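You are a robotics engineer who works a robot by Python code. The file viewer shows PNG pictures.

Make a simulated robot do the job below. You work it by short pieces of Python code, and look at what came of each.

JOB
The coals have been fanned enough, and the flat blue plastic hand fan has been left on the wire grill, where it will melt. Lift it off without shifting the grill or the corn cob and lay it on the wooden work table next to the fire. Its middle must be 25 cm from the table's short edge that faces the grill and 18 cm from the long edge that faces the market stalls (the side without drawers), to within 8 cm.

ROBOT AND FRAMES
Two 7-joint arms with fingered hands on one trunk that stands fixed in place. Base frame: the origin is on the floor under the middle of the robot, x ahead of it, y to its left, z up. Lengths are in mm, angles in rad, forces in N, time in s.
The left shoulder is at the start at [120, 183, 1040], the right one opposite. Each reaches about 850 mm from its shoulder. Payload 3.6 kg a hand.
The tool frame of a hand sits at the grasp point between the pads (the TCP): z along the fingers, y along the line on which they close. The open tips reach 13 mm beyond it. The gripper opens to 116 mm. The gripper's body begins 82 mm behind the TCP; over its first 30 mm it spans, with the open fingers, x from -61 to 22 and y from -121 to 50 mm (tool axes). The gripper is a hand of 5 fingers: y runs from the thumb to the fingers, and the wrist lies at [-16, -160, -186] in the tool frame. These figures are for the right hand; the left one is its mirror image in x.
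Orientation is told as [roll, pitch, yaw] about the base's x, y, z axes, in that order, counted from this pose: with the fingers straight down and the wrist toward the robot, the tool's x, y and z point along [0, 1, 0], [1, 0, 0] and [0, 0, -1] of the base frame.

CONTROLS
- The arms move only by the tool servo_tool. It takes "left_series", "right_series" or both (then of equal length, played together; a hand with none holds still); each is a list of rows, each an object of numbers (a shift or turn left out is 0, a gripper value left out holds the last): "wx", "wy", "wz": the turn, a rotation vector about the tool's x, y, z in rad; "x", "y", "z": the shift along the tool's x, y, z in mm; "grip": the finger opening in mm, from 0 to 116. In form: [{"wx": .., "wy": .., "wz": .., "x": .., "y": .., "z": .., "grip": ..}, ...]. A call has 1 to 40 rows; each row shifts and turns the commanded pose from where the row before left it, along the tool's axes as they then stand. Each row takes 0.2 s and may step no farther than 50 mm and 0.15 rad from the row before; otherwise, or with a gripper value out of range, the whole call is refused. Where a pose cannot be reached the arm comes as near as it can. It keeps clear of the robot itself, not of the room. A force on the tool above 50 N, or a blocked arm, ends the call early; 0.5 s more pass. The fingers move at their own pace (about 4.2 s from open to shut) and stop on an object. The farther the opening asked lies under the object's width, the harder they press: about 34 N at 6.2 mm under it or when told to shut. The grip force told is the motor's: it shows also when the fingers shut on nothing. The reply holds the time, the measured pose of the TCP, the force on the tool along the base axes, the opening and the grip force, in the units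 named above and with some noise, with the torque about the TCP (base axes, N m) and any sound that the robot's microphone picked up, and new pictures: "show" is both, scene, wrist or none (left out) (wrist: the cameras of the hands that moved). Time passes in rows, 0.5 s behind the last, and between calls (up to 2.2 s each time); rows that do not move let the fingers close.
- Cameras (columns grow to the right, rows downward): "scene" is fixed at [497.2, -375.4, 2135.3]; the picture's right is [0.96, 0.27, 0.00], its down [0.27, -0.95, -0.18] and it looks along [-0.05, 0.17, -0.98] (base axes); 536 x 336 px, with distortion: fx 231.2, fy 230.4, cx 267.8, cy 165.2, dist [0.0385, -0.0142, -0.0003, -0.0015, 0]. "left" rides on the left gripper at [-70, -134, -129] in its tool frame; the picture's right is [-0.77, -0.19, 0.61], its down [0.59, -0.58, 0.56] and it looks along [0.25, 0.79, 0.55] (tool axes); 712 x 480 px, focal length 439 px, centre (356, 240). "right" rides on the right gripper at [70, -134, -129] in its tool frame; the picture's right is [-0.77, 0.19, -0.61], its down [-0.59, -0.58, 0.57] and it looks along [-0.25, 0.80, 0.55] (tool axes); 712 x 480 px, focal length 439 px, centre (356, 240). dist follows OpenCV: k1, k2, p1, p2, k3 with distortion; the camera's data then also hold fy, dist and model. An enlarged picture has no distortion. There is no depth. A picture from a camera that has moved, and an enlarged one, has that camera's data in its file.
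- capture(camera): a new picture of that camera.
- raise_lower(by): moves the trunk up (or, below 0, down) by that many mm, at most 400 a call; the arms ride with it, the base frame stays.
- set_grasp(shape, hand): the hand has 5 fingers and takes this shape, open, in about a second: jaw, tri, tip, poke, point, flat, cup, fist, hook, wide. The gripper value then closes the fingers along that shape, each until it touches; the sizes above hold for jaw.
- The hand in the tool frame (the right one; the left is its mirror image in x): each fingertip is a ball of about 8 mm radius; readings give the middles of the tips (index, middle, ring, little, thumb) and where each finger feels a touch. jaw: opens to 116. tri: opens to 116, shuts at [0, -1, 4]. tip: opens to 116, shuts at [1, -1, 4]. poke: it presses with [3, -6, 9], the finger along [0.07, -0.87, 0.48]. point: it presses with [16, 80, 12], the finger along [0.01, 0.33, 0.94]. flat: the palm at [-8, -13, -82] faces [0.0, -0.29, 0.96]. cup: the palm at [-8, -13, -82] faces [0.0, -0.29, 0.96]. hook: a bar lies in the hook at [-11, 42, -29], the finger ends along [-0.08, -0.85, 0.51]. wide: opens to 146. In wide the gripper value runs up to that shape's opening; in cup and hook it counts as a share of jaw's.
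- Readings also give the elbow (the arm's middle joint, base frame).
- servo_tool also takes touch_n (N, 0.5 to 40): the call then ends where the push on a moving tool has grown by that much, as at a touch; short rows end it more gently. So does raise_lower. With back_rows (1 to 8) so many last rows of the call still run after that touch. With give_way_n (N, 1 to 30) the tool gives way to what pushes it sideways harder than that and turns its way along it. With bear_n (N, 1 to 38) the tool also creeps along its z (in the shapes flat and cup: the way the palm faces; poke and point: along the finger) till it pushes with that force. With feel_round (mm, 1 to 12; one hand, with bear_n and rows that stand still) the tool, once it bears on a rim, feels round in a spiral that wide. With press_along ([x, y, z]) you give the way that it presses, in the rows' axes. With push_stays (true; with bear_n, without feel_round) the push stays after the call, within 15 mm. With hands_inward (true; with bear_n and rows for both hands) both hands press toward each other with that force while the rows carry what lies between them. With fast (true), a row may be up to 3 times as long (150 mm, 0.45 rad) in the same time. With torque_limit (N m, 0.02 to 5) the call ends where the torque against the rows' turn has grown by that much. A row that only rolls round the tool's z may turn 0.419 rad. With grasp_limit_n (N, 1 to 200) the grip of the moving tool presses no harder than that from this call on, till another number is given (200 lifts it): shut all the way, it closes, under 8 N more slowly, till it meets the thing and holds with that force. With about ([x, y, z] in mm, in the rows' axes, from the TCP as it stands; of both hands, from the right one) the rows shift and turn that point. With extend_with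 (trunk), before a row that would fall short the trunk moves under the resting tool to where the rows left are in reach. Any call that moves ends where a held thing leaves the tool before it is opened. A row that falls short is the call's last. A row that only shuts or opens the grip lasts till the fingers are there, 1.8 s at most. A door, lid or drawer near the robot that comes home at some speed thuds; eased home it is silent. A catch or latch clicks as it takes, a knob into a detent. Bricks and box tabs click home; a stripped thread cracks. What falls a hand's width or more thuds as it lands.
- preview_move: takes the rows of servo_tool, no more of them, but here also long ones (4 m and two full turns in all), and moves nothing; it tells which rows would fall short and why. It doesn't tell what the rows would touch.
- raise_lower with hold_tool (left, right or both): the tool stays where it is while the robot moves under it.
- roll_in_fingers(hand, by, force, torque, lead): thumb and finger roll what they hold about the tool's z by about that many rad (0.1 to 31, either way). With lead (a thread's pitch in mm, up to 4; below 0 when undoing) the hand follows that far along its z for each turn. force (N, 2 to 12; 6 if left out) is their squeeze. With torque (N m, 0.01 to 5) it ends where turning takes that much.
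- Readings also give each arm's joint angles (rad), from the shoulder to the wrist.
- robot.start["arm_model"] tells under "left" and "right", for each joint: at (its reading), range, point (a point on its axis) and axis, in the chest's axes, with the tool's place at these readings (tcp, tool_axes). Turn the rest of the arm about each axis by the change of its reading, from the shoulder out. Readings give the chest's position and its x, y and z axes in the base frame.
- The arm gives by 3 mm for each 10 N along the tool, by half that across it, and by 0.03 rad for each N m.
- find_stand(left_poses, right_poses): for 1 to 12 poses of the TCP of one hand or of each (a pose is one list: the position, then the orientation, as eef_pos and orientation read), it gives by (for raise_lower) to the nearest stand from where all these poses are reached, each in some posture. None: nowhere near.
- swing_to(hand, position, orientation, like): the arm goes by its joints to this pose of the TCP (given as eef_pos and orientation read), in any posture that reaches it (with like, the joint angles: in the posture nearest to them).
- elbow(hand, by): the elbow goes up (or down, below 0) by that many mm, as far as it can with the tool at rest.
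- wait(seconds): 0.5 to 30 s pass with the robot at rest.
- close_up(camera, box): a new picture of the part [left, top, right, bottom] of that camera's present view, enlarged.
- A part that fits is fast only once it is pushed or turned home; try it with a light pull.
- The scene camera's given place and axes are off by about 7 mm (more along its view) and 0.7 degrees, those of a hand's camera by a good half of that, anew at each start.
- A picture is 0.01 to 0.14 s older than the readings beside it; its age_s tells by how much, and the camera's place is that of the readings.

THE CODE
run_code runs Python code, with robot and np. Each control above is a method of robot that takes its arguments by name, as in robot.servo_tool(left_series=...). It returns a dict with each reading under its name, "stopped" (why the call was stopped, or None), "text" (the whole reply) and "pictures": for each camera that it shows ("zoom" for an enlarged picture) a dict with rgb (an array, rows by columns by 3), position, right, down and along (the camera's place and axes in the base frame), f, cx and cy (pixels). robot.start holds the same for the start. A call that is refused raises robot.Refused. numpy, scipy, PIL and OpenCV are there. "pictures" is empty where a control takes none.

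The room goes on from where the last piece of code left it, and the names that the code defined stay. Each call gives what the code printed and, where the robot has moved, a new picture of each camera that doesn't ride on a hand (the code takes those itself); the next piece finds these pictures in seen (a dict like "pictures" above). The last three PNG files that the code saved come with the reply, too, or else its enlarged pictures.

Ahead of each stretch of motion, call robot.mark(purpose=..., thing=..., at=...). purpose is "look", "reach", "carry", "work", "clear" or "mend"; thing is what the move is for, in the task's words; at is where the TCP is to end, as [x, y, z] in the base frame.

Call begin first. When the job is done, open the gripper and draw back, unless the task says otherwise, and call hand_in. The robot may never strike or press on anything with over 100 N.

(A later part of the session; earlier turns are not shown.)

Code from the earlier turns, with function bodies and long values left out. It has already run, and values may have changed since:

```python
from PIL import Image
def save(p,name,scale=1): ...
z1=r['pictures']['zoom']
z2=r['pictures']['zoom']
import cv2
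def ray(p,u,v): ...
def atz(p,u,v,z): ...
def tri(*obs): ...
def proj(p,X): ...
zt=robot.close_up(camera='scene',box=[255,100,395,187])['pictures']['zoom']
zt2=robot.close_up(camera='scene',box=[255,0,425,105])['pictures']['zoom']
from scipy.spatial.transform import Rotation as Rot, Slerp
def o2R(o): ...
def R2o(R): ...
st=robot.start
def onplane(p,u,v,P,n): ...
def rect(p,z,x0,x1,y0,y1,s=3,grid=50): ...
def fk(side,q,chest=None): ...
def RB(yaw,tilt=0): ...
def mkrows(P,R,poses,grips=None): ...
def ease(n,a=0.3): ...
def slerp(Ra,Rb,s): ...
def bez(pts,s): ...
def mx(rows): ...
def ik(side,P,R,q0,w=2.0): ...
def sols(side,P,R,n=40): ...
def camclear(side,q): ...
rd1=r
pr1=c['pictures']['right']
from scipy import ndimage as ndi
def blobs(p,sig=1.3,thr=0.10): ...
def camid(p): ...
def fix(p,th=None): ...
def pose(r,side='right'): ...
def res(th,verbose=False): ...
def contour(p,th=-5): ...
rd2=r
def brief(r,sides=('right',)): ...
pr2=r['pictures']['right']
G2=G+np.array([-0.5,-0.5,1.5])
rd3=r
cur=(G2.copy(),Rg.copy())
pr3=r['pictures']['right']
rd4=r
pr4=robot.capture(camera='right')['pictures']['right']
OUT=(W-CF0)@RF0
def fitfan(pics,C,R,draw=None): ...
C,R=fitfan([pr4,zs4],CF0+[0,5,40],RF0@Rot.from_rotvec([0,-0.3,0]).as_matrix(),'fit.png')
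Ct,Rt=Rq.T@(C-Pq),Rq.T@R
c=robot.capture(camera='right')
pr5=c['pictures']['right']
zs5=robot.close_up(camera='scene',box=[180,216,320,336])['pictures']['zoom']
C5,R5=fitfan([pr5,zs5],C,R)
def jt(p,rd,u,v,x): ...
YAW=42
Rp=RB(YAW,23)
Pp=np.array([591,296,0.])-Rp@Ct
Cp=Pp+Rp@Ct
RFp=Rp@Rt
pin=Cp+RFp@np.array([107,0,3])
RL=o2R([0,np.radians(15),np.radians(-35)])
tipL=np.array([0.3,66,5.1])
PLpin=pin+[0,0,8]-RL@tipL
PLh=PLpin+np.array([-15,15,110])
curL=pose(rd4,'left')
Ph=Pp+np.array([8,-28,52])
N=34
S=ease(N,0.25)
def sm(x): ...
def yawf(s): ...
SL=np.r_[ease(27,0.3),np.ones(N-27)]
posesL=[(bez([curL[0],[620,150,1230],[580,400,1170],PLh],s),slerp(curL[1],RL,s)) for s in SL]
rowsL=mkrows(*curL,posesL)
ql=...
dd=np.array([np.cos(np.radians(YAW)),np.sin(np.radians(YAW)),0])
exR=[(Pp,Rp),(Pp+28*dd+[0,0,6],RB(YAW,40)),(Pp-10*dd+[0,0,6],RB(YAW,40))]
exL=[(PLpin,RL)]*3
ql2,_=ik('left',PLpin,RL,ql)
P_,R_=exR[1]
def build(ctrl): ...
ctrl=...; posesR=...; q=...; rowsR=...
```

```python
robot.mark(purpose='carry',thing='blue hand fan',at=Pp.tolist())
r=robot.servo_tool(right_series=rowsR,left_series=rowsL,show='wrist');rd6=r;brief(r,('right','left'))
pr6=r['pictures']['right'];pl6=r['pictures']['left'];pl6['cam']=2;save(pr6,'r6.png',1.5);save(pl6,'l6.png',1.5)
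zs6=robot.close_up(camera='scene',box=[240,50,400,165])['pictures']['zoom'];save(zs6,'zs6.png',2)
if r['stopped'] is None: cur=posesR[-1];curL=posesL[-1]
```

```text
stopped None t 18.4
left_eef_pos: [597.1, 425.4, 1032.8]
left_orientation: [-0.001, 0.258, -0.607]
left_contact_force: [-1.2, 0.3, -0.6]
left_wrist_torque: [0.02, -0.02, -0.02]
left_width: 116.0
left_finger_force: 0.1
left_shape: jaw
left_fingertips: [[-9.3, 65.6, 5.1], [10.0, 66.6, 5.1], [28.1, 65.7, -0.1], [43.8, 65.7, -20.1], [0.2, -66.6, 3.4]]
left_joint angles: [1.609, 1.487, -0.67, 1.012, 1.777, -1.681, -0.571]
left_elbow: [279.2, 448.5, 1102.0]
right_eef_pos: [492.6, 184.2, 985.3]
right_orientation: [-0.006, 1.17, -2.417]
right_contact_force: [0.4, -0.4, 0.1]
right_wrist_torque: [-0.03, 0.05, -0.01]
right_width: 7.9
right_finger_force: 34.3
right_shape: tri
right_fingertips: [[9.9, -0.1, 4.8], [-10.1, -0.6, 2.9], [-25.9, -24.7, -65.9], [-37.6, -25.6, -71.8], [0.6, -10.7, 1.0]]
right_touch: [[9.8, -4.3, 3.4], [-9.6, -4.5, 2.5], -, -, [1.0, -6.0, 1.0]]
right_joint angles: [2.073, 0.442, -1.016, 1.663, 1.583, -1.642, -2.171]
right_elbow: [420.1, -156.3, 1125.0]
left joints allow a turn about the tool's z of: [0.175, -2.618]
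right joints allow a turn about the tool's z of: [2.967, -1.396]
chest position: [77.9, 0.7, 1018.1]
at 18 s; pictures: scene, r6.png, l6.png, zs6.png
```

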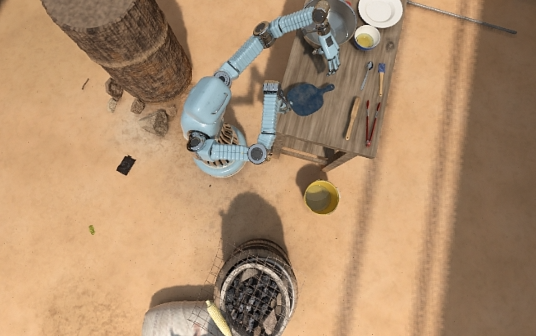

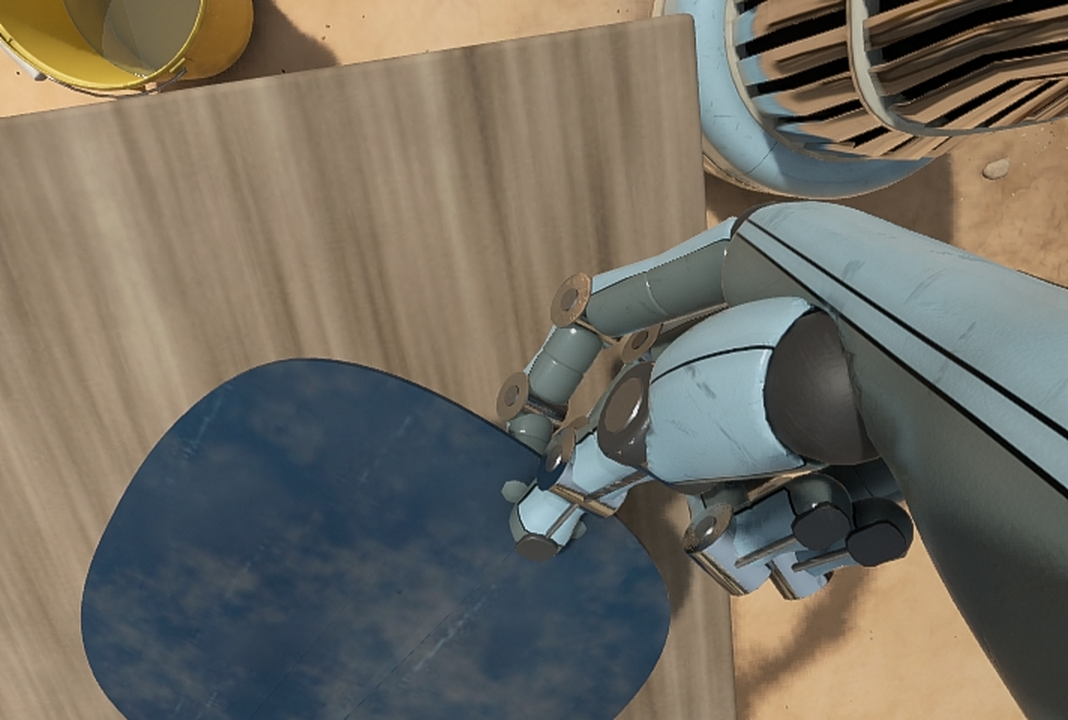

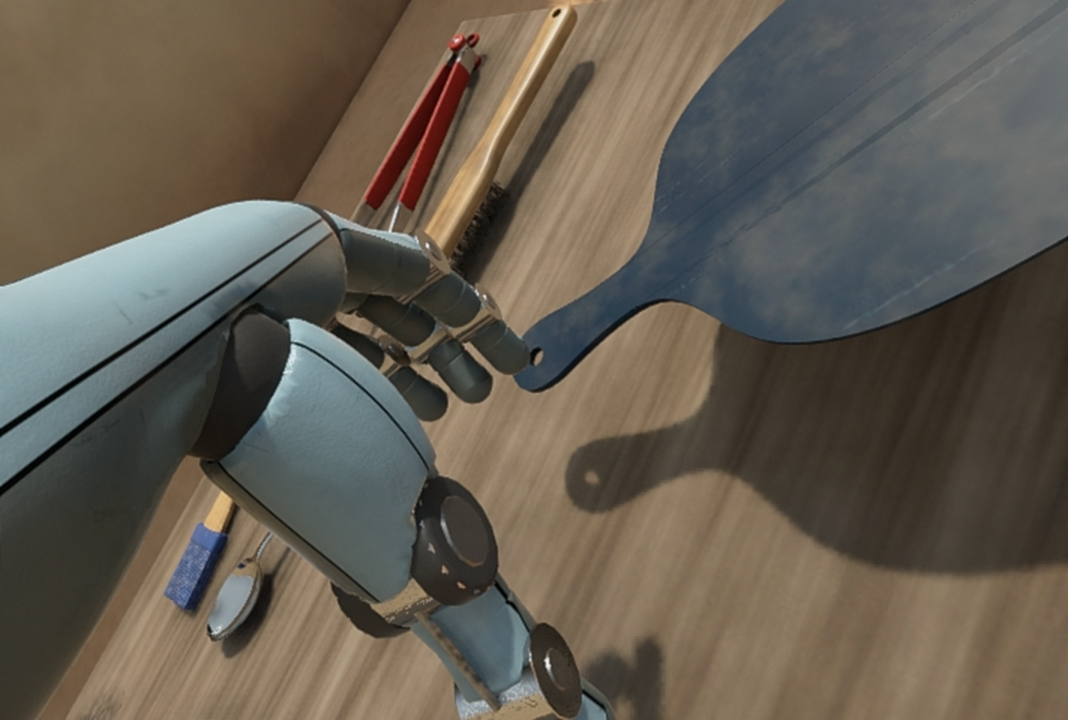

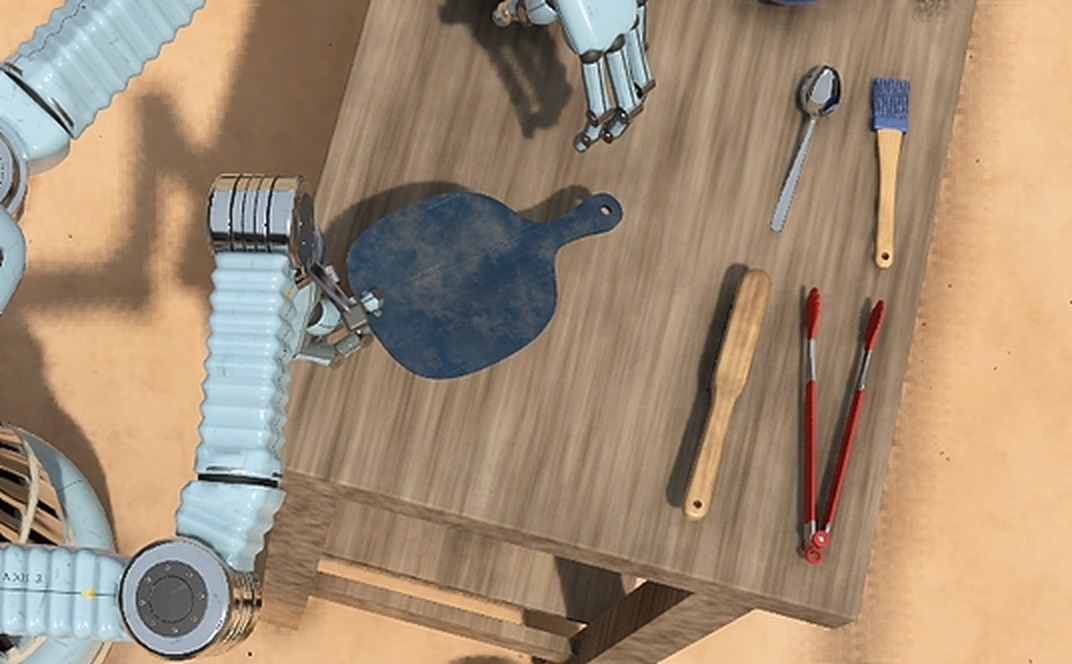

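```python
Pq,Rq=pose(rd6)
C6,R6=fitfan([pr6,pl6,zs6],Pq+Rq@Ct,Rq@Rt,'fit.png');Ct2,Rt2=Rq.T@(C6-Pq),Rq.T@R6
print(C6,R6,Ct2,Rt2,R6.T@(Pq-C6),sep='\n')
print('hole',tri((fix(pl6),537/1.5,356/1.5),(fix(zs6),606/2,210/2)),C6+R6@[132,0,3])
for z in (874,880,886):
    print(z,[atz(fix(pr6),u/1.5,v/1.5,z)[:2].round(1) for u,v in ((693,14),(735,715),(5,119))],[atz(fix(zs6),u/2,v/2,z)[:2].round(1) for u,v in ((320,183),(369,3),(500,523),(861,612))])
print('spoon end',tri((fix(pl6),462/1.5,21/1.5),(fix(zt),920/2,437/2)))
A=rect(fix(pr6),880,380,800,20,520,1.3,100);B=rect(fix(zs6),880,380,800,20,520,1.3,100);D=rect(fix(pl6),880,380,800,20,520,1.3,100)
Image.fromarray(np.hstack([A,B,D])).save('cmp.png')
def patch(p,z,x0,x1,y0,y1):
    X,Y=np.meshgrid(np.arange(x0,x1,1.),np.arange(y0,y1,1.));uv=proj(fix(p),np.stack([X,Y,X*0+z],-1))
    g=ndi.map_coordinates(np.log(np.asarray(p['rgb']).mean(2)+5),[uv[...,1],uv[...,0]],order=1,mode='nearest')
    g=ndi.gaussian_filter(g,1.5)-ndi.gaussian_filter(g,10);return (g-g.mean())/g.std()
for p,box in ((pr6,(600,720,55,130)),(pl6,(700,780,200,400))):
    zz=np.arange(860,900);cc=[(patch(p,z,*box)*patch(zs6,z,*box)).mean() for z in zz];print(zz[np.argmax(cc)],max(cc))
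```

```text
[599.456 269.571 970.388]
[[ 0.68  -0.718  0.148]
 [ 0.713  0.695  0.092]
 [-0.169  0.043  0.985]]
[  7.694 -39.563 131.546]
[[-0.078 -0.997  0.028]
 [-0.227 -0.01  -0.974]
 [ 0.971 -0.082 -0.226]]
[-136.091   18.066   -9.034]
hole (array([690.445, 362.211, 948.008]), [0.4671463004603812, 0.46714630046039957]) [689.663 364.017 951.004]
874 [array([409.7,  50.9]), array([410.6, 407.5]), array([678.9,  50.6])] [array([411.7, 358.1]), array([409.9, 572.3]), array([673. ,  54.5]), array([1033.8,   60.8])]
880 [array([411.5,  51.7]), array([412.4, 400.7]), array([674.9,  51.4])] [array([412.1, 354.6]), array([410.3, 567.8]), array([672.2,  52.4]), array([1031.3,   58.7])]
886 [array([413.3,  52.5]), array([414.2, 393.8]), array([671. ,  52.1])] [array([412.5, 351.1]), array([410.7, 563.3]), array([671.3,  50.4]), array([1028.7,   56.6])]
spoon end (array([1027.43 ,   49.666,  883.994]), [0.06328747735210914, 0.06328747735201533])
884 0.8326649106844266
886 0.08111716935502776
at 18 s; pictures: cmp.png
```

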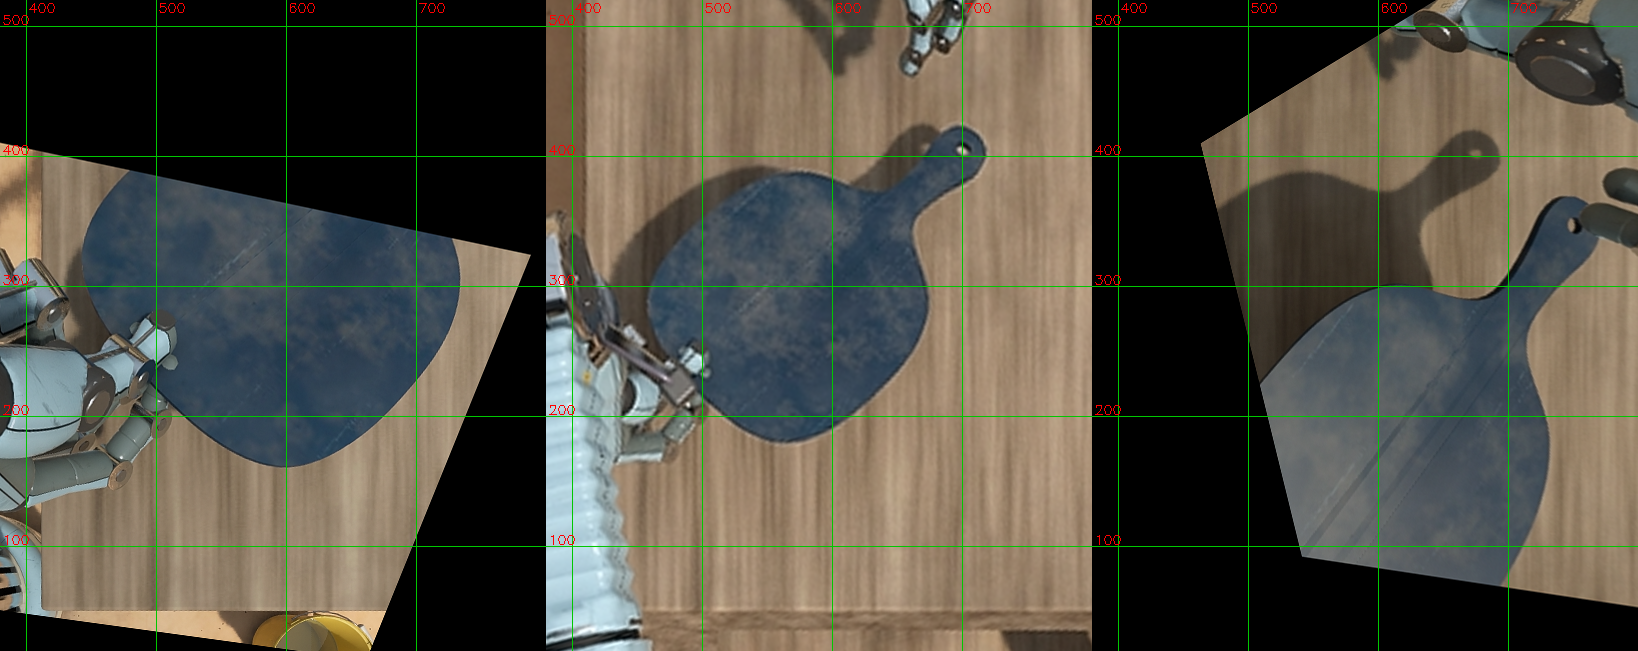

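```python
ZT=882
Pp=np.array([592,301,0.])-Rp@Ct2;Pp[2]=ZT+46
Cp=Pp+Rp@Ct2;RFp=Rp@Rt2;pin=Cp+RFp@np.array([109,0,0]);print(Pp,Cp,pin)
PLpin=pin+[0,0,8]-RL@tipL;PLa=PLpin+[0,0,9]
S2=ease(10,0.4)
pR=[(bez([cur[0],Pp+[0,0,25],Pp],s),Rp) for s in np.r_[ease(8,0.4),1,1]]
pL=[(bez([curL[0],PLa+[0,0,45],PLa],s),RL) for s in S2]
robot.mark(purpose='carry',thing='blue hand fan',at=Pp.tolist())
r=robot.servo_tool(right_series=mkrows(*cur,pR),left_series=mkrows(*pose(rd6,'left'),pL),show='wrist');rd7=r;brief(r,('right','left'))
print(PLa)
pr7=r['pictures']['right'];pl7=r['pictures']['left'];pl7['cam']=2;save(pr7,'r7.png',1.5);save(pl7,'l7.png',1.5)
zs7=robot.close_up(camera='scene',box=[260,65,360,127])['pictures']['zoom'];save(zs7,'zs7.png',2)
if r['stopped'] is None: cur=pR[-1];curL=pL[-1]
```

```text
[485.377 215.349 928.   ] [592.    301.    913.019] [665.914 378.937 894.486]
stopped None t 20.8
left_eef_pos: [615.3, 412.7, 935.6]
left_orientation: [0.003, 0.262, -0.614]
left_contact_force: [-0.1, -0.4, 0.4]
left_wrist_torque: [-0.04, 0.0, 0.02]
left_width: 116.0
left_finger_force: 0.1
left_shape: jaw
left_fingertips: [[-9.3, 65.6, 5.1], [10.0, 66.6, 5.1], [28.1, 65.7, -0.1], [43.8, 65.7, -20.1], [0.2, -66.6, 3.4]]
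left_joint angles: [1.351, 1.517, -0.71, 1.185, 1.871, -1.408, -0.569]
left_elbow: [262.6, 462.3, 1063.3]
right_eef_pos: [485.6, 216.7, 928.4]
right_orientation: [-0.004, 1.17, -2.417]
right_contact_force: [-0.5, 0.3, -1.6]
right_wrist_torque: [-0.04, 0.07, 0.01]
right_width: 7.9
right_finger_force: 33.9
right_shape: tri
right_fingertips: [[8.1, -0.3, 3.5], [-10.1, -0.6, 2.9], [-25.9, -24.7, -65.9], [-37.6, -25.6, -71.8], [0.6, -10.7, 1.0]]
right_touch: [[9.2, -4.1, 2.6], [-9.2, -5.0, 2.5], -, -, [-0.1, -6.9, 1.6]]
right_joint angles: [2.019, 0.339, -1.098, 1.653, 1.48, -1.566, -2.115]
right_elbow: [423.4, -127.4, 1095.6]
left joints allow a turn about the tool's z of: [0.349, -2.443]
right joints allow a turn about the tool's z of: [2.793, -0.873]
chest position: [78.1, 0.7, 1017.8]
[614.602 414.5   933.494]
at 21 s; pictures: scene, r7.png, l7.png, zs7.png
```

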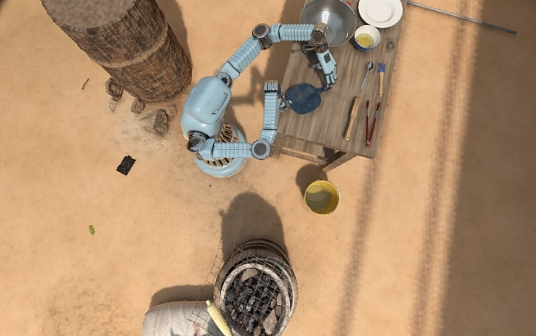

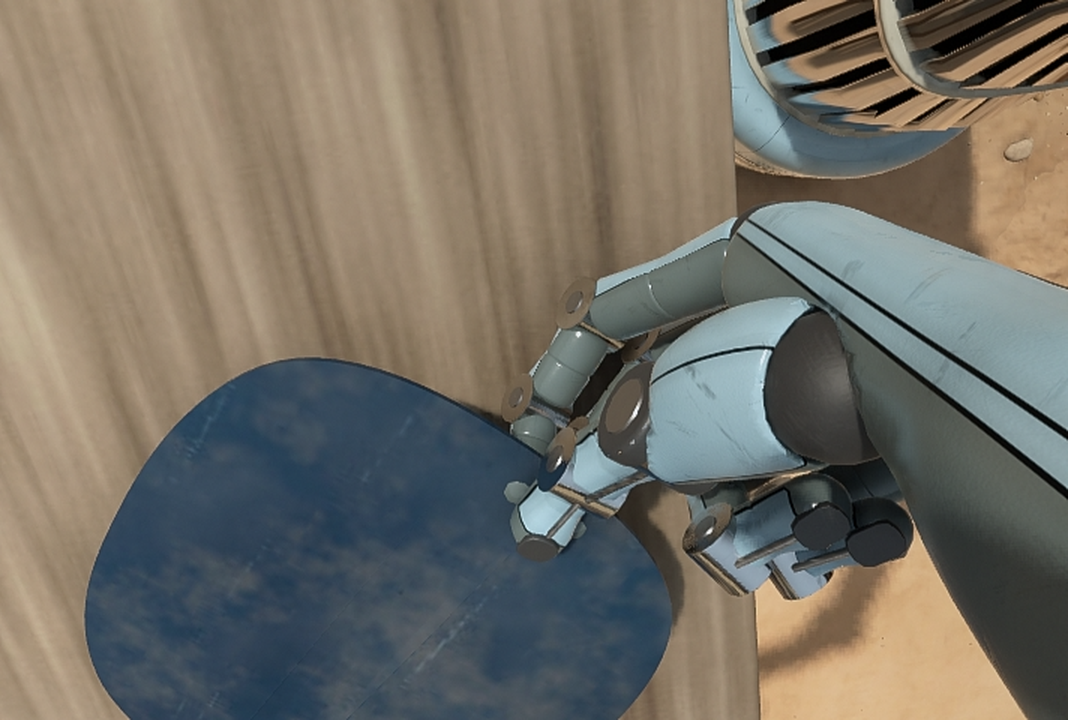

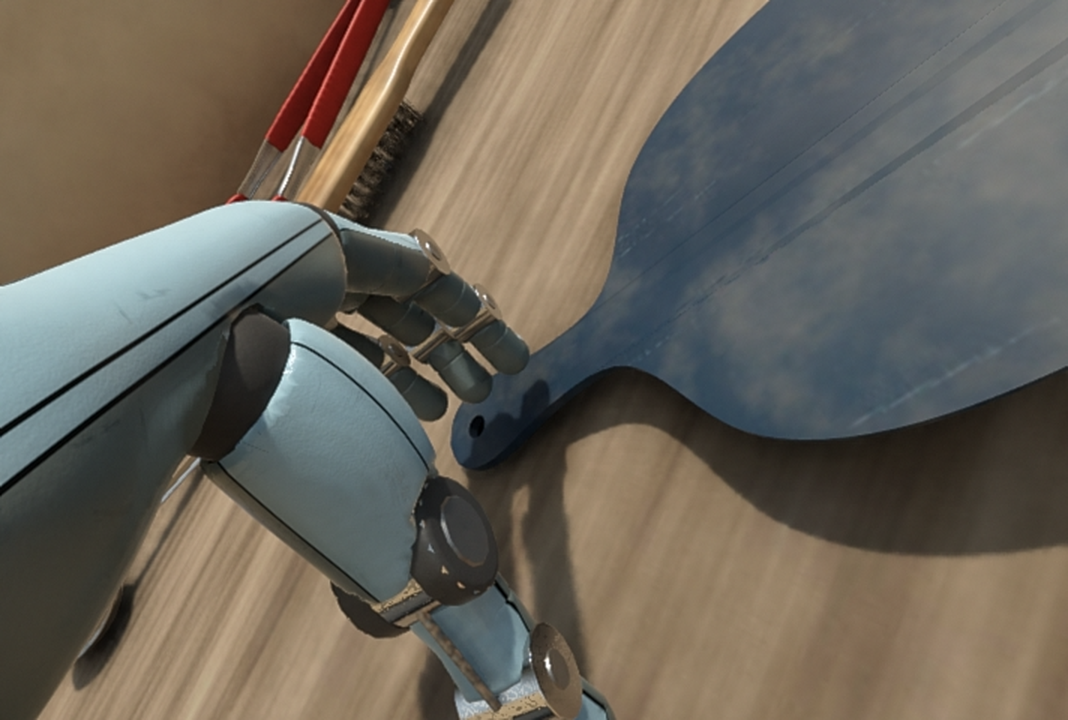

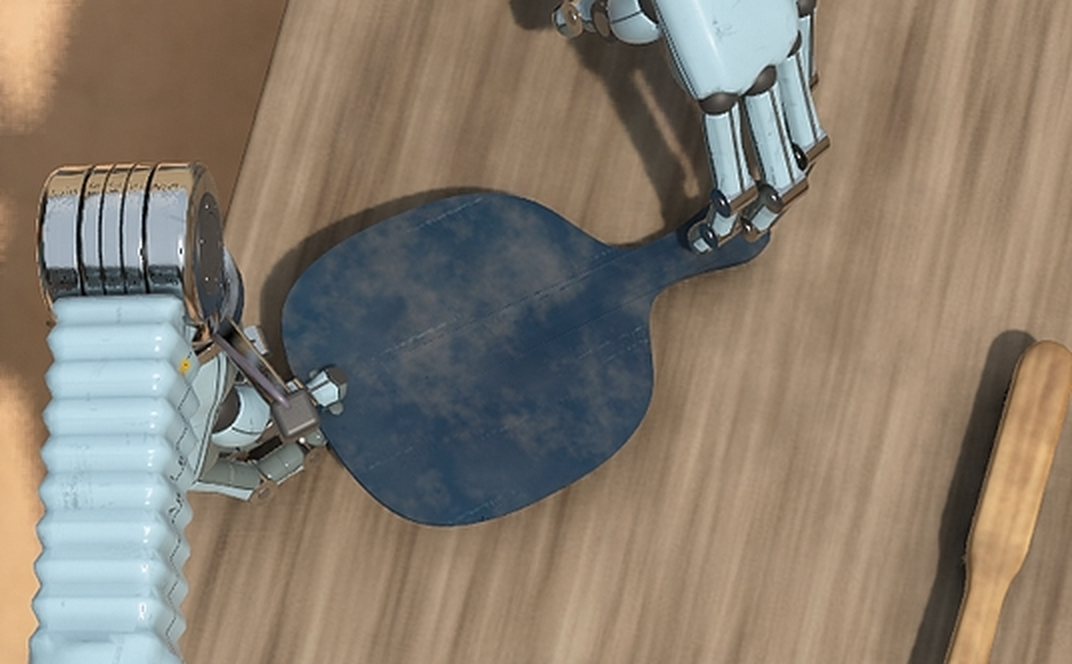

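```python
Pq,Rq=pose(rd7)
C7,R7=fitfan([pr7,pl7,zs7],Pq+Rq@Ct2,Rq@Rt2);print(C7,R7[:,0],C7+R7@[149,0,0])
PL_,RL_=pose(rd7,'left')
for t in rd7['left_fingertips'][:3]: print(R7.T@(PL_+RL_@np.array(t)-C7),PL_+RL_@np.array(t))
for z in (888,891,894): print(R7.T@(atz(fix(pl7),477/1.5,425/1.5,z)-C7))
zz_=robot.close_up(camera='left',box=[250,210,430,331])['pictures']['zoom'];save(zz_,'zz.png',1.5)
```

```text
[593.06  302.405 914.47 ] [ 0.678  0.717 -0.162] [694.077 409.238 890.318]
[93.973 -2.35  14.752] [660.654 369.371 913.656]
[112.993  -0.414  17.575] [672.575 384.581 913.453]
[129.864   2.1    25.607] [683.396 399.079 918.761]
[135.406  -6.711  -4.242]
[133.137  -4.439  -1.688]
[130.869  -2.167   0.866]
at 21 s; pictures: zz.png
```

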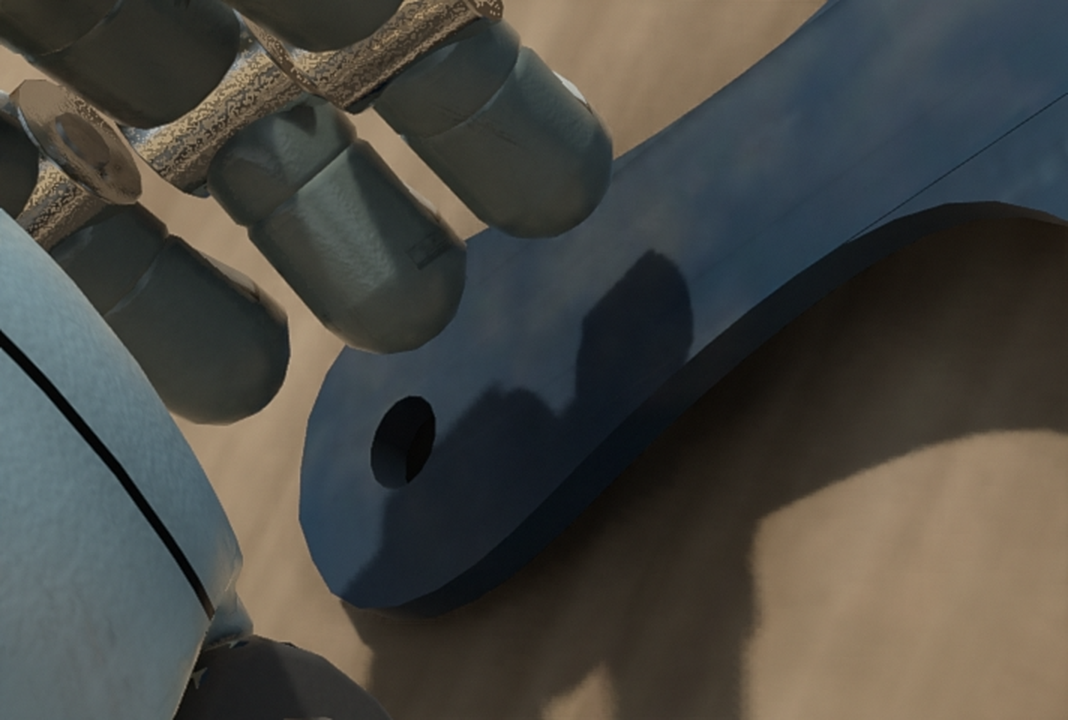

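```python
e_=R7[:,0]*[1,1,0];e_/=np.linalg.norm(e_)
tgt=PL_+5*e_+[0,0,-3]
robot.mark(purpose='work',thing='blue hand fan (steady its handle on the table)',at=(tgt+[0,0,-6]).tolist())
rows=mkrows(PL_,RL_,[(tgt,RL_)])+[dict(x=0)]*4
r=robot.servo_tool(left_series=rows,bear_n=4,press_along=(RL_.T@[0,0,-1.]).tolist(),push_stays=True,show='wrist');rd8=r;brief(r,('right','left'))
pl8=r['pictures']['left'];pl8['cam']=2;save(pl8,'l8.png',1.5)
```

```text
stopped None t 22.2
left_eef_pos: [618.9, 418.0, 924.7]
left_orientation: [0.003, 0.261, -0.614]
left_contact_force: [0.1, -0.5, 0.5]
left_mean force: [0.13, 0.07, 0.27]
left_still pressing with: 4
left_wrist_torque: [-0.03, -0.05, 0.02]
left_width: 116.0
left_finger_force: 0.0
left_shape: jaw
left_fingertips: [[-9.3, 65.6, 5.1], [10.0, 66.6, 5.1], [28.1, 65.7, -0.1], [43.8, 65.7, -20.1], [0.2, -66.6, 3.4]]
left_touch: [[-12.9, 71.1, 12.4], -, -, -, -]
left_joint angles: [1.33, 1.506, -0.71, 1.166, 1.871, -1.391, -0.592]
left_elbow: [262.8, 462.3, 1059.0]
right_eef_pos: [485.6, 216.7, 928.3]
right_orientation: [-0.006, 1.169, -2.416]
right_contact_force: [0.0, -1.2, -1.1]
right_mean force: [-0.23, -0.07, -0.45]
right_wrist_torque: [-0.07, 0.12, 0.03]
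right_width: 6.4
right_finger_force: 33.4
right_shape: tri
right_fingertips: [[8.1, -0.3, 3.5], [-9.2, -0.3, 2.6], [-25.9, -24.7, -65.9], [-37.6, -25.6, -71.8], [0.6, -10.7, 1.0]]
right_touch: [[9.0, -4.6, 3.4], [-7.4, -5.2, 3.4], -, -, [1.2, -6.1, 0.9]]
right_joint angles: [2.019, 0.339, -1.098, 1.651, 1.48, -1.566, -2.117]
right_elbow: [423.4, -127.4, 1095.6]
left joints allow a turn about the tool's z of: [0.349, -2.443]
chest position: [78.0, 0.8, 1017.8]
at 22 s; pictures: scene, l8.png
```

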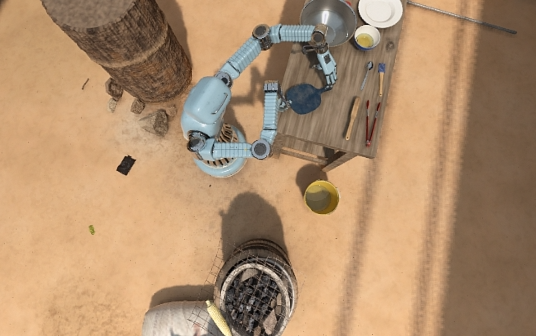

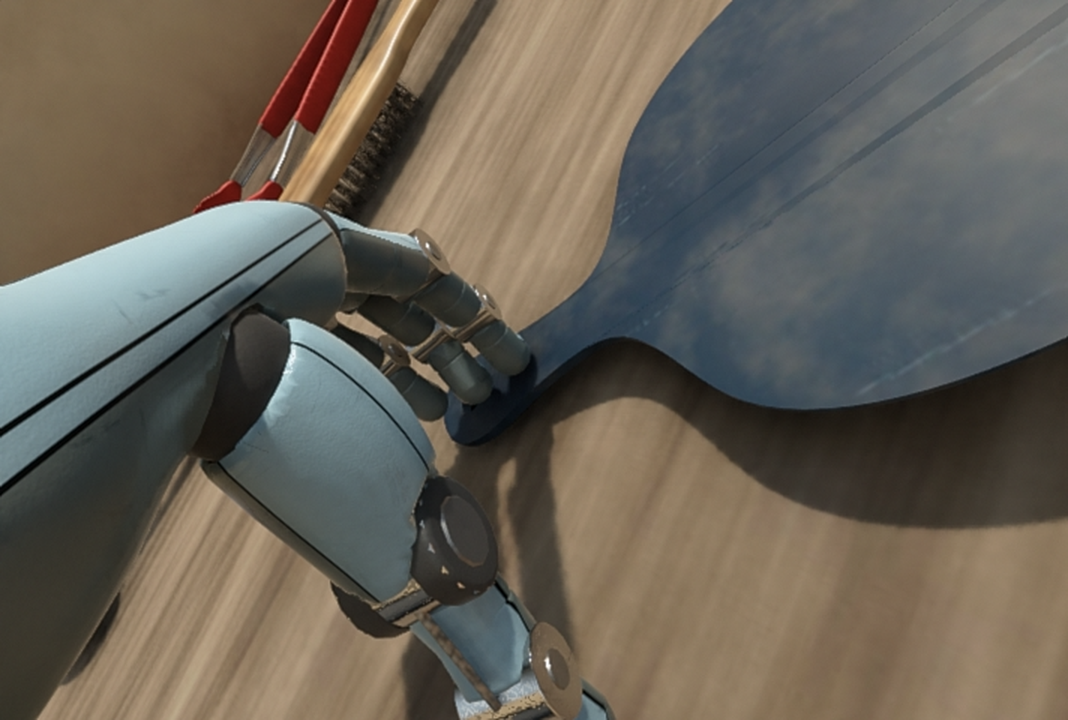

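```python
WW=[0,12,36,76,116]
def fing(w):
    f=lambda a:np.interp(w,WW,a)
    return [(f([2,14.5,26,46,66]),f([3,5,5,5,5]),8),(f([25,38,49,64,76]),f([-6,-5,-7,-10,-15]),9),(f([44,53,58,65,72]),f([-33,-36,-39,-43,-47]),10)]
def hoff(w,t): y,z,_=fing(w)[0];t=np.radians(t);return z*np.cos(t)-y*np.sin(t)
def low(w,t): t=np.radians(t);return max(y*np.cos(t)+z*np.sin(t)+r_ for y,z,r_ in fing(w))
tip0=cur[0]+dd*hoff(0,23)
n=19;ws=[0,6]+list(np.linspace(12,92,n-2));gs=[12,12]+list(np.linspace(12,92,n-2))
ts=23+19*np.r_[ease(12,0.3),np.ones(n-12)]
pR=[]
for i,(w,t) in enumerate(zip(ws,ts)):
    P=tip0-dd*(hoff(w,t)+3*i/(n-1));P[2]=884+3+low(w,t);pR.append((P,RB(YAW,t)))
zsm=ndi.gaussian_filter1d(np.r_[cur[0][2],[p[0][2] for p in pR]],1.2,mode='nearest')[1:]
for i,(P,_) in enumerate(pR): P[2]=max(zsm[i],P[2]-0.5)
Pe,Re=pR[-1]
pR+=[(Pe-dd*32*s,Re) for s in ease(7,0.3)];gs+=[None]*7
print(np.array([P for P,_ in pR]).round(1))
rows=mkrows(*cur,pR,gs);print(mx(rows))
pv=robot.preview_move(right_series=rows)['text'];print(pv)
if pv.startswith('every row'):
    robot.mark(purpose='clear',thing='blue hand fan',at=pR[-1][0].tolist())
    r=robot.servo_tool(right_series=rows,show='wrist');rd9=r;brief(r,('right','left'))
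    pr9=r['pictures']['right'];save(pr9,'r9.png',1.5)
    pl9=robot.capture(camera='left')['pictures']['left'];pl9['cam']=2;save(pl9,'l9.png',1.5)
    zs9=robot.close_up(camera='scene',box=[260,65,360,127])['pictures']['zoom'];save(zs9,'zs9.png',2)
    if r['stopped'] is None: cur=pR[-1]
```

```text
[[485.4 215.4 926.5]
 [486.6 216.4 926.9]
 [488.1 217.8 927.9]
 [489.2 218.8 928.9]
 [490.4 219.9 929.7]
 [491.8 221.1 930.4]
 [493.2 222.4 930.9]
 [494.7 223.8 931.3]
 [496.4 225.3 931.4]
 [498.1 226.8 931.6]
 [499.6 228.1 932. ]
 [500.9 229.3 932.7]
 [502.  230.3 933.7]
 [503.1 231.3 934.8]
 [504.2 232.3 935.9]
 [505.4 233.3 936.8]
 [506.5 234.3 937.7]
 [507.6 235.4 938.3]
 [508.7 236.4 938.8]
 [507.1 234.9 938.8]
 [503.3 231.5 938.8]
 [499.  227.6 938.8]
 [494.7 223.7 938.8]
 [490.4 219.8 938.8]
 [486.5 216.4 938.8]
 [484.9 214.9 938.8]]
(np.float64(5.783878387853908), np.float64(0.03519361603919172))
every row is in reach
right fingertips at the last pose, as now bent (base frame): [[493.0, 210.0, 936.0], [480.0, 223.0, 938.0], [444.0, 213.0, 1001.0], [433.0, 219.0, 1006.0], [491.0, 220.0, 946.0]]
stopped None t 27.9
left_eef_pos: [618.4, 417.2, 914.8]
left_orientation: [0.006, 0.26, -0.616]
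left_contact_force: [-0.9, 0.7, 3.0]
left_still pressing with: 4
left_wrist_torque: [-0.06, -0.12, -0.02]
left_width: 115.3
left_finger_force: 0.1
left_shape: jaw
left_fingertips: [[-8.3, 64.8, 3.9], [10.4, 64.8, 4.3], [28.1, 65.7, -0.1], [43.8, 65.7, -20.1], [0.2, -66.6, 3.4]]
left_touch: [-, [10.3, 68.2, 12.6], -, -, -]
left_joint angles: [1.299, 1.508, -0.705, 1.182, 1.876, -1.363, -0.597]
left_elbow: [262.4, 466.1, 1058.2]
right_eef_pos: [483.9, 214.1, 939.4]
right_orientation: [0.003, 0.838, -2.411]
right_contact_force: [0.0, -0.1, -0.5]
right_wrist_torque: [0.02, 0.01, 0.0]
right_width: 91.7
right_finger_force: 0.0
right_shape: tri
right_fingertips: [[9.0, 54.5, 5.0], [-9.0, 53.6, 4.9], [-25.6, -26.3, -50.9], [-36.4, -29.2, -59.7], [-0.7, -53.9, 3.2]]
right_joint angles: [2.194, 0.213, -1.204, 1.194, 1.848, -1.712, -2.382]
right_elbow: [399.9, -77.5, 1131.2]
right joints allow a turn about the tool's z of: [1.92, -0.524]
chest position: [77.6, 0.7, 1019.3]
at 28 s; pictures: scene, r9.png, l9.png, zs9.png
```

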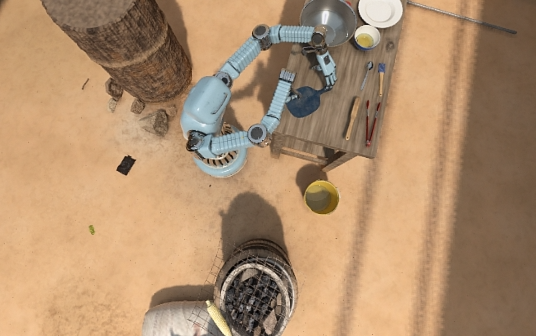

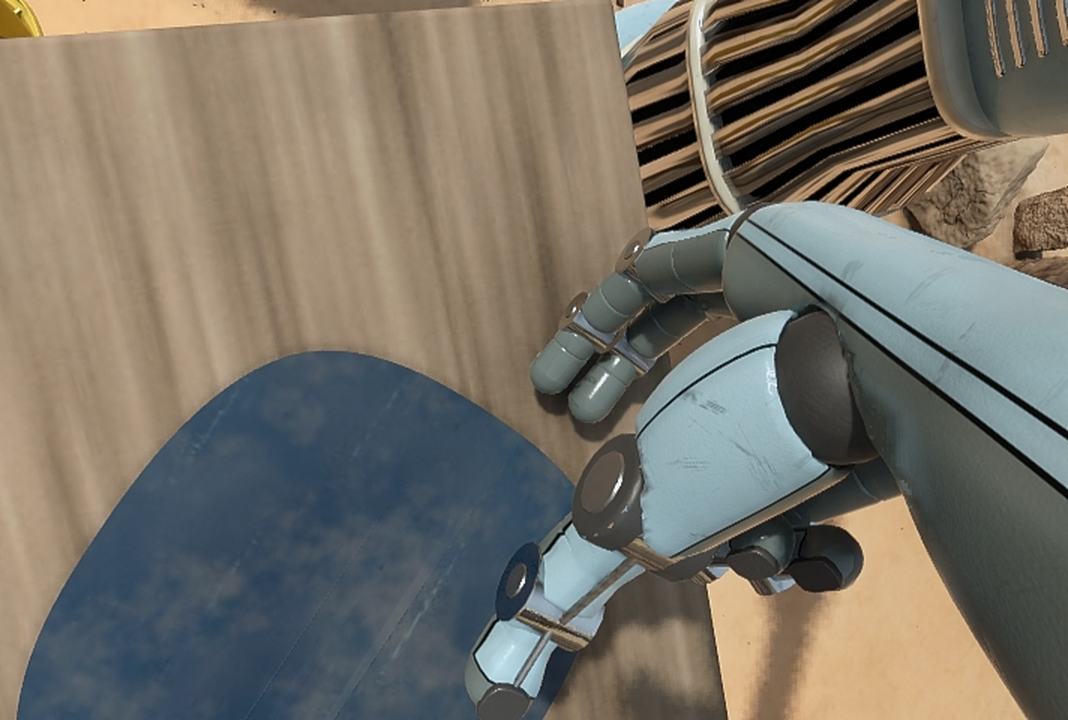

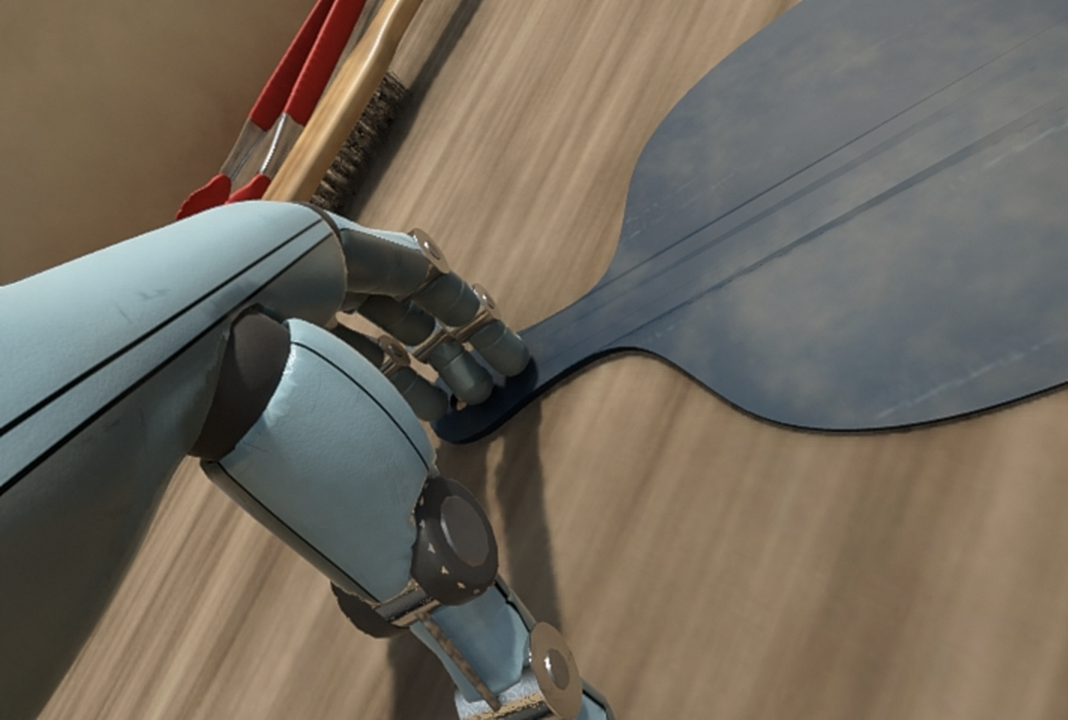

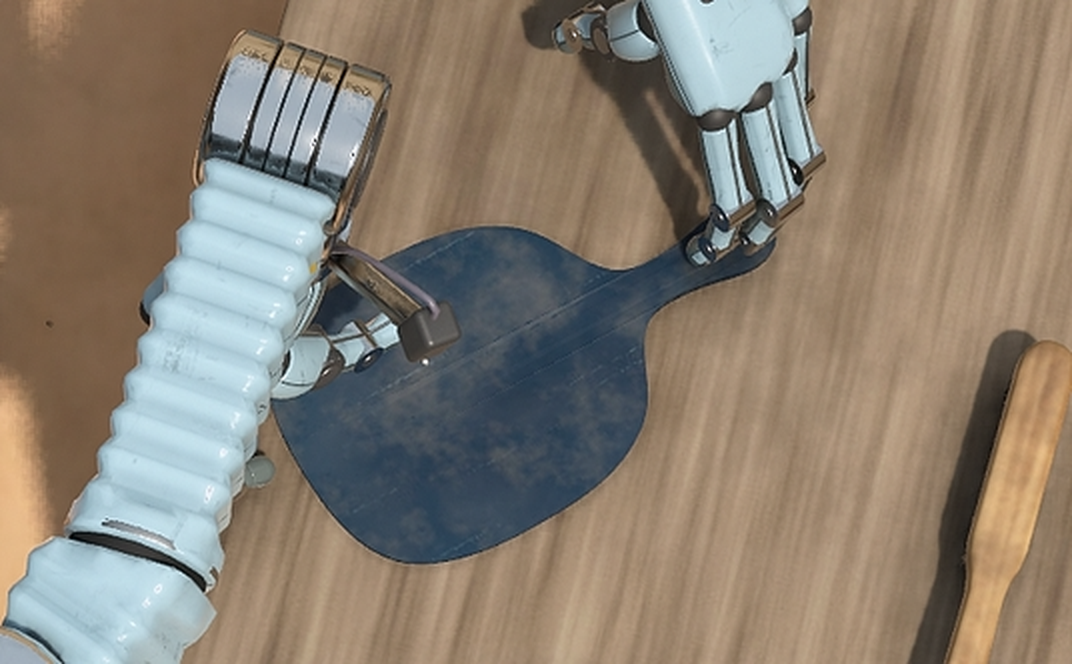

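```python
PL_,RL_=pose(rd9,'left');PR_,RR_=pose(rd9)
EL=np.array([360,440,1010.]);ER=np.array([480,-10,1020.])
S3=ease(14,0.4)
pL=[(bez([PL_,PL_+[0,0,70],[540,405,1020],EL],s),RL_) for s in S3]
pR=[(bez([PR_,PR_-25*dd+[0,0,45],ER],s),slerp(RR_,RB(25,35),s)) for s in S3]
rl,rr=mkrows(PL_,RL_,pL),mkrows(PR_,RR_,pR,116);print(mx(rl),mx(rr))
pv=robot.preview_move(left_series=rl,right_series=rr)['text'];print(pv)
if pv.startswith('every row'):
    robot.mark(purpose='clear',thing='blue hand fan',at=ER.tolist())
    r=robot.servo_tool(left_series=rl,right_series=rr,show='wrist');rd10=r;brief(r,('right','left'))
    pl10=r['pictures']['left'];pl10['cam']=2;save(pl10,'l10.png',1.5)
    zs10=robot.close_up(camera='scene',box=[240,0,440,190])['pictures']['zoom']
    zg10=robot.close_up(camera='scene',box=[180,216,320,336])['pictures']['zoom']
    Image.fromarray(np.vstack([np.hstack([z2['rgb'],zs10['rgb']]),np.hstack([z1['rgb'],zg10['rgb']])]).astype(np.uint8)).resize((1500,929),Image.LANCZOS).save('ba.png')
```

```text
(np.float64(37.857728241428944), np.float64(0.0)) (np.float64(31.402805295846512), np.float64(0.03176331429080435))
every row is in reach
left fingertips at the last pose, as now bent (base frame): [[407.0, 396.0, 988.0], [417.0, 411.0, 988.0], [429.0, 425.0, 992.0], [442.0, 435.0, 1011.0], [307.0, 476.0, 1023.0]]
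right fingertips at the last pose, as now bent (base frame): [[461.0, -29.0, 972.0], [453.0, -13.0, 972.0], [446.0, 3.0, 1070.0], [437.0, 9.0, 1078.0], [512.0, 6.0, 1061.0]]
stopped None t 31.2
left_eef_pos: [361.0, 439.7, 1010.1]
left_orientation: [0.006, 0.261, -0.616]
left_contact_force: [0.6, 0.0, 0.4]
left_wrist_torque: [-0.02, 0.0, -0.03]
left_width: 115.4
left_finger_force: 0.0
left_shape: jaw
left_fingertips: [[-8.3, 64.8, 3.9], [9.8, 65.2, 4.2], [28.1, 65.7, -0.1], [43.8, 65.7, -20.1], [0.2, -66.6, 3.4]]
left_joint angles: [1.491, 2.436, -1.101, 1.803, 2.471, -1.339, -0.777]
left_elbow: [10.2, 444.6, 1165.1]
right_eef_pos: [482.7, -9.4, 1018.2]
right_orientation: [-0.008, 0.96, -2.706]
right_contact_force: [-0.5, 0.0, 0.1]
right_wrist_torque: [0.02, 0.0, 0.02]
right_width: 115.8
right_finger_force: 0.1
right_shape: tri
right_fingertips: [[9.4, 66.3, 5.1], [-9.5, 64.8, 4.9], [-25.6, -26.3, -50.9], [-36.4, -29.2, -59.7], [0.0, -66.9, 3.3]]
right_joint angles: [2.129, 0.93, -1.059, 1.861, 1.984, -1.773, -2.084]
right_elbow: [383.7, -292.5, 1166.2]
left joints allow a turn about the tool's z of: [0.873, -1.745]
right joints allow a turn about the tool's z of: [2.094, -1.92]
chest position: [78.9, -0.8, 1018.5]
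at 31 s; pictures: scene, l10.png, ba.png
```

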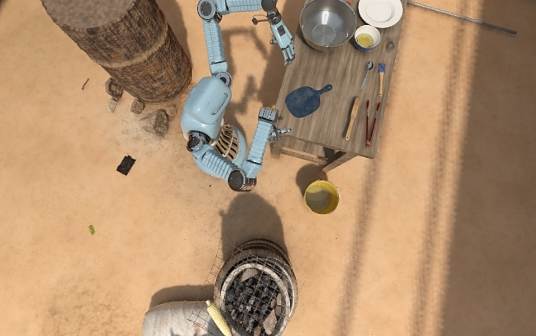

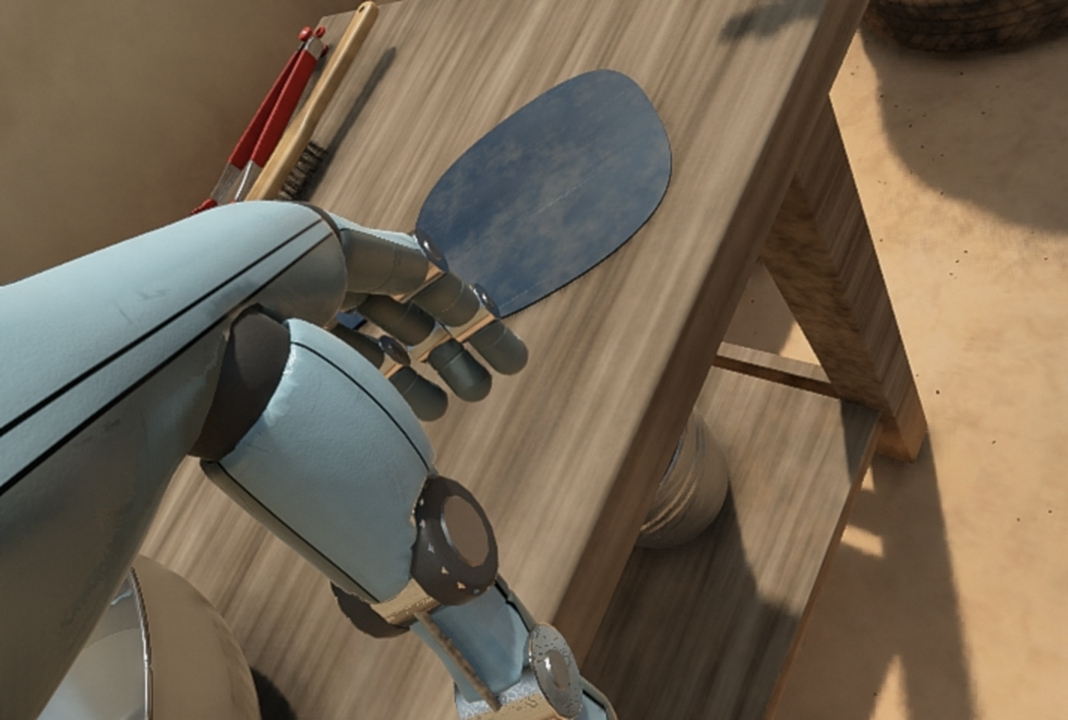

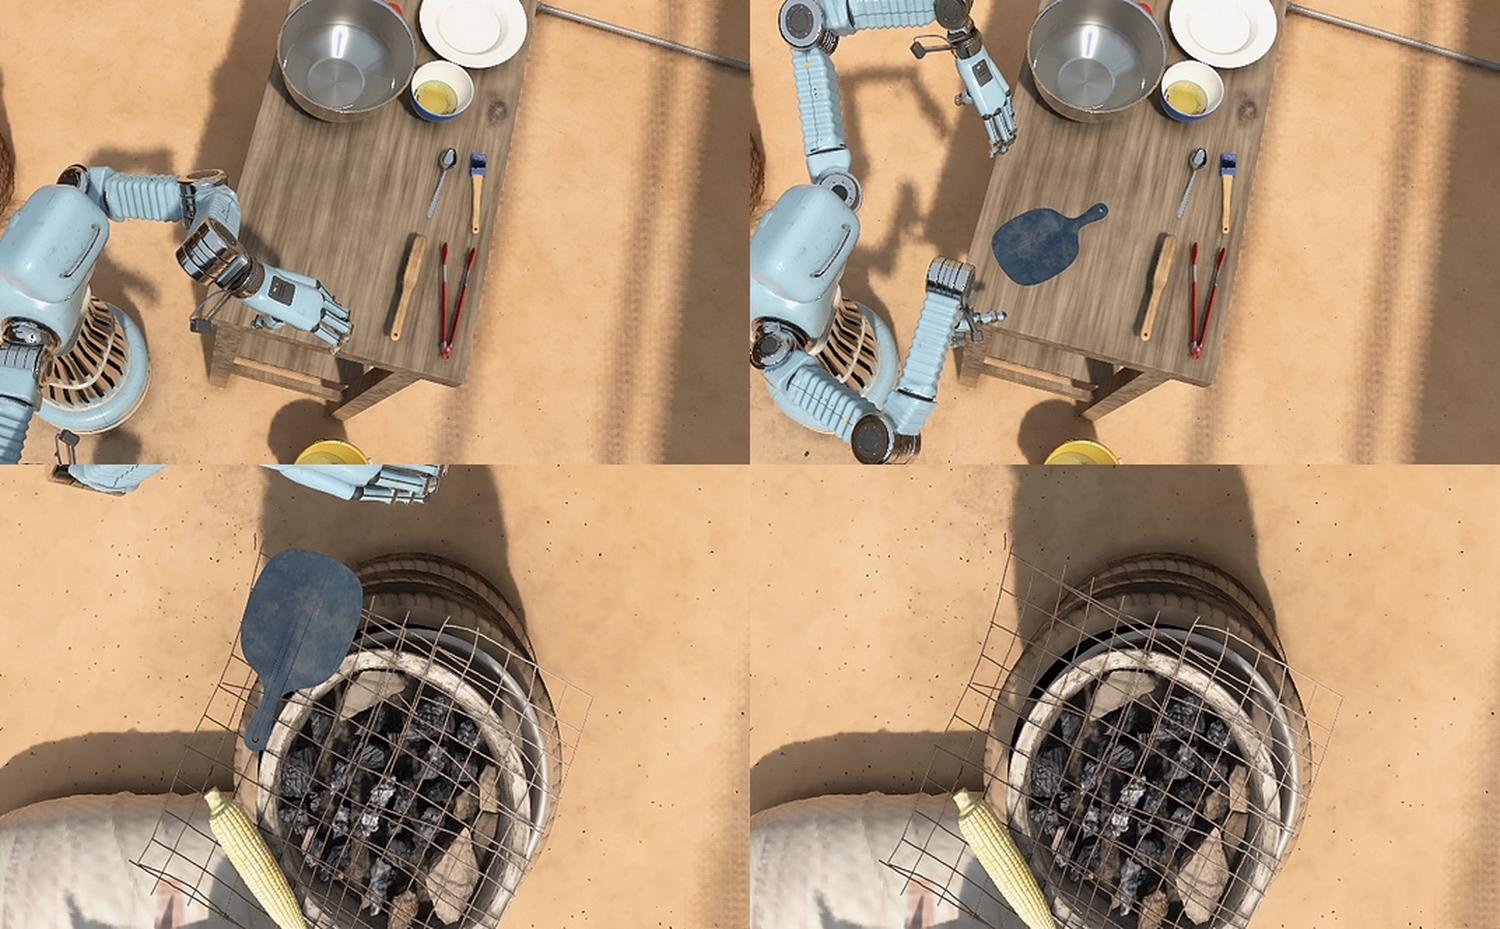

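```python
zf10=robot.close_up(camera='scene',box=[260,70,360,132])['pictures']['zoom']
a=np.radians(46.5);Rf=Rot.from_euler('z',a).as_matrix()
Cf,Rf=fitfan([zf10,pl10],np.array([592,302,886.]),Rf)
print(Cf,Rf[:,2],'from short edge',Cf[1]-51,'from long edge',Cf[0]-412)
g=lambda p:np.asarray(p['rgb']).astype(np.float32).mean(2)
for n,(x0,y0,x1,y1) in dict(grill=(395,135,430,200),grill2=(90,260,135,320),cob=(140,225,230,330)).items():
    m=cv2.matchTemplate(g(zg10)[y0-5:y1+2,x0-5:x1+5],g(z1)[y0:y1-3,x0:x1],cv2.TM_CCOEFF_NORMED);print(n,np.array(np.unravel_index(m.argmax(),m.shape))-5,m.max())
zd=robot.close_up(camera='left',box=[340,150,640,450])['pictures']['zoom'];save(zd,'zd.png',1.3);save(zf10,'zf10.png',1.5)
```

```text
[594.333 300.269 886.467] [ 0.002 -0.009  1.   ] from short edge 249.268629618528 from long edge 182.33261307901375
grill [0 0] 0.99501145
grill2 [0 0] 0.99928707
cob [0 0] 0.92277837
at 31 s; pictures: zd.png, zf10.png
```

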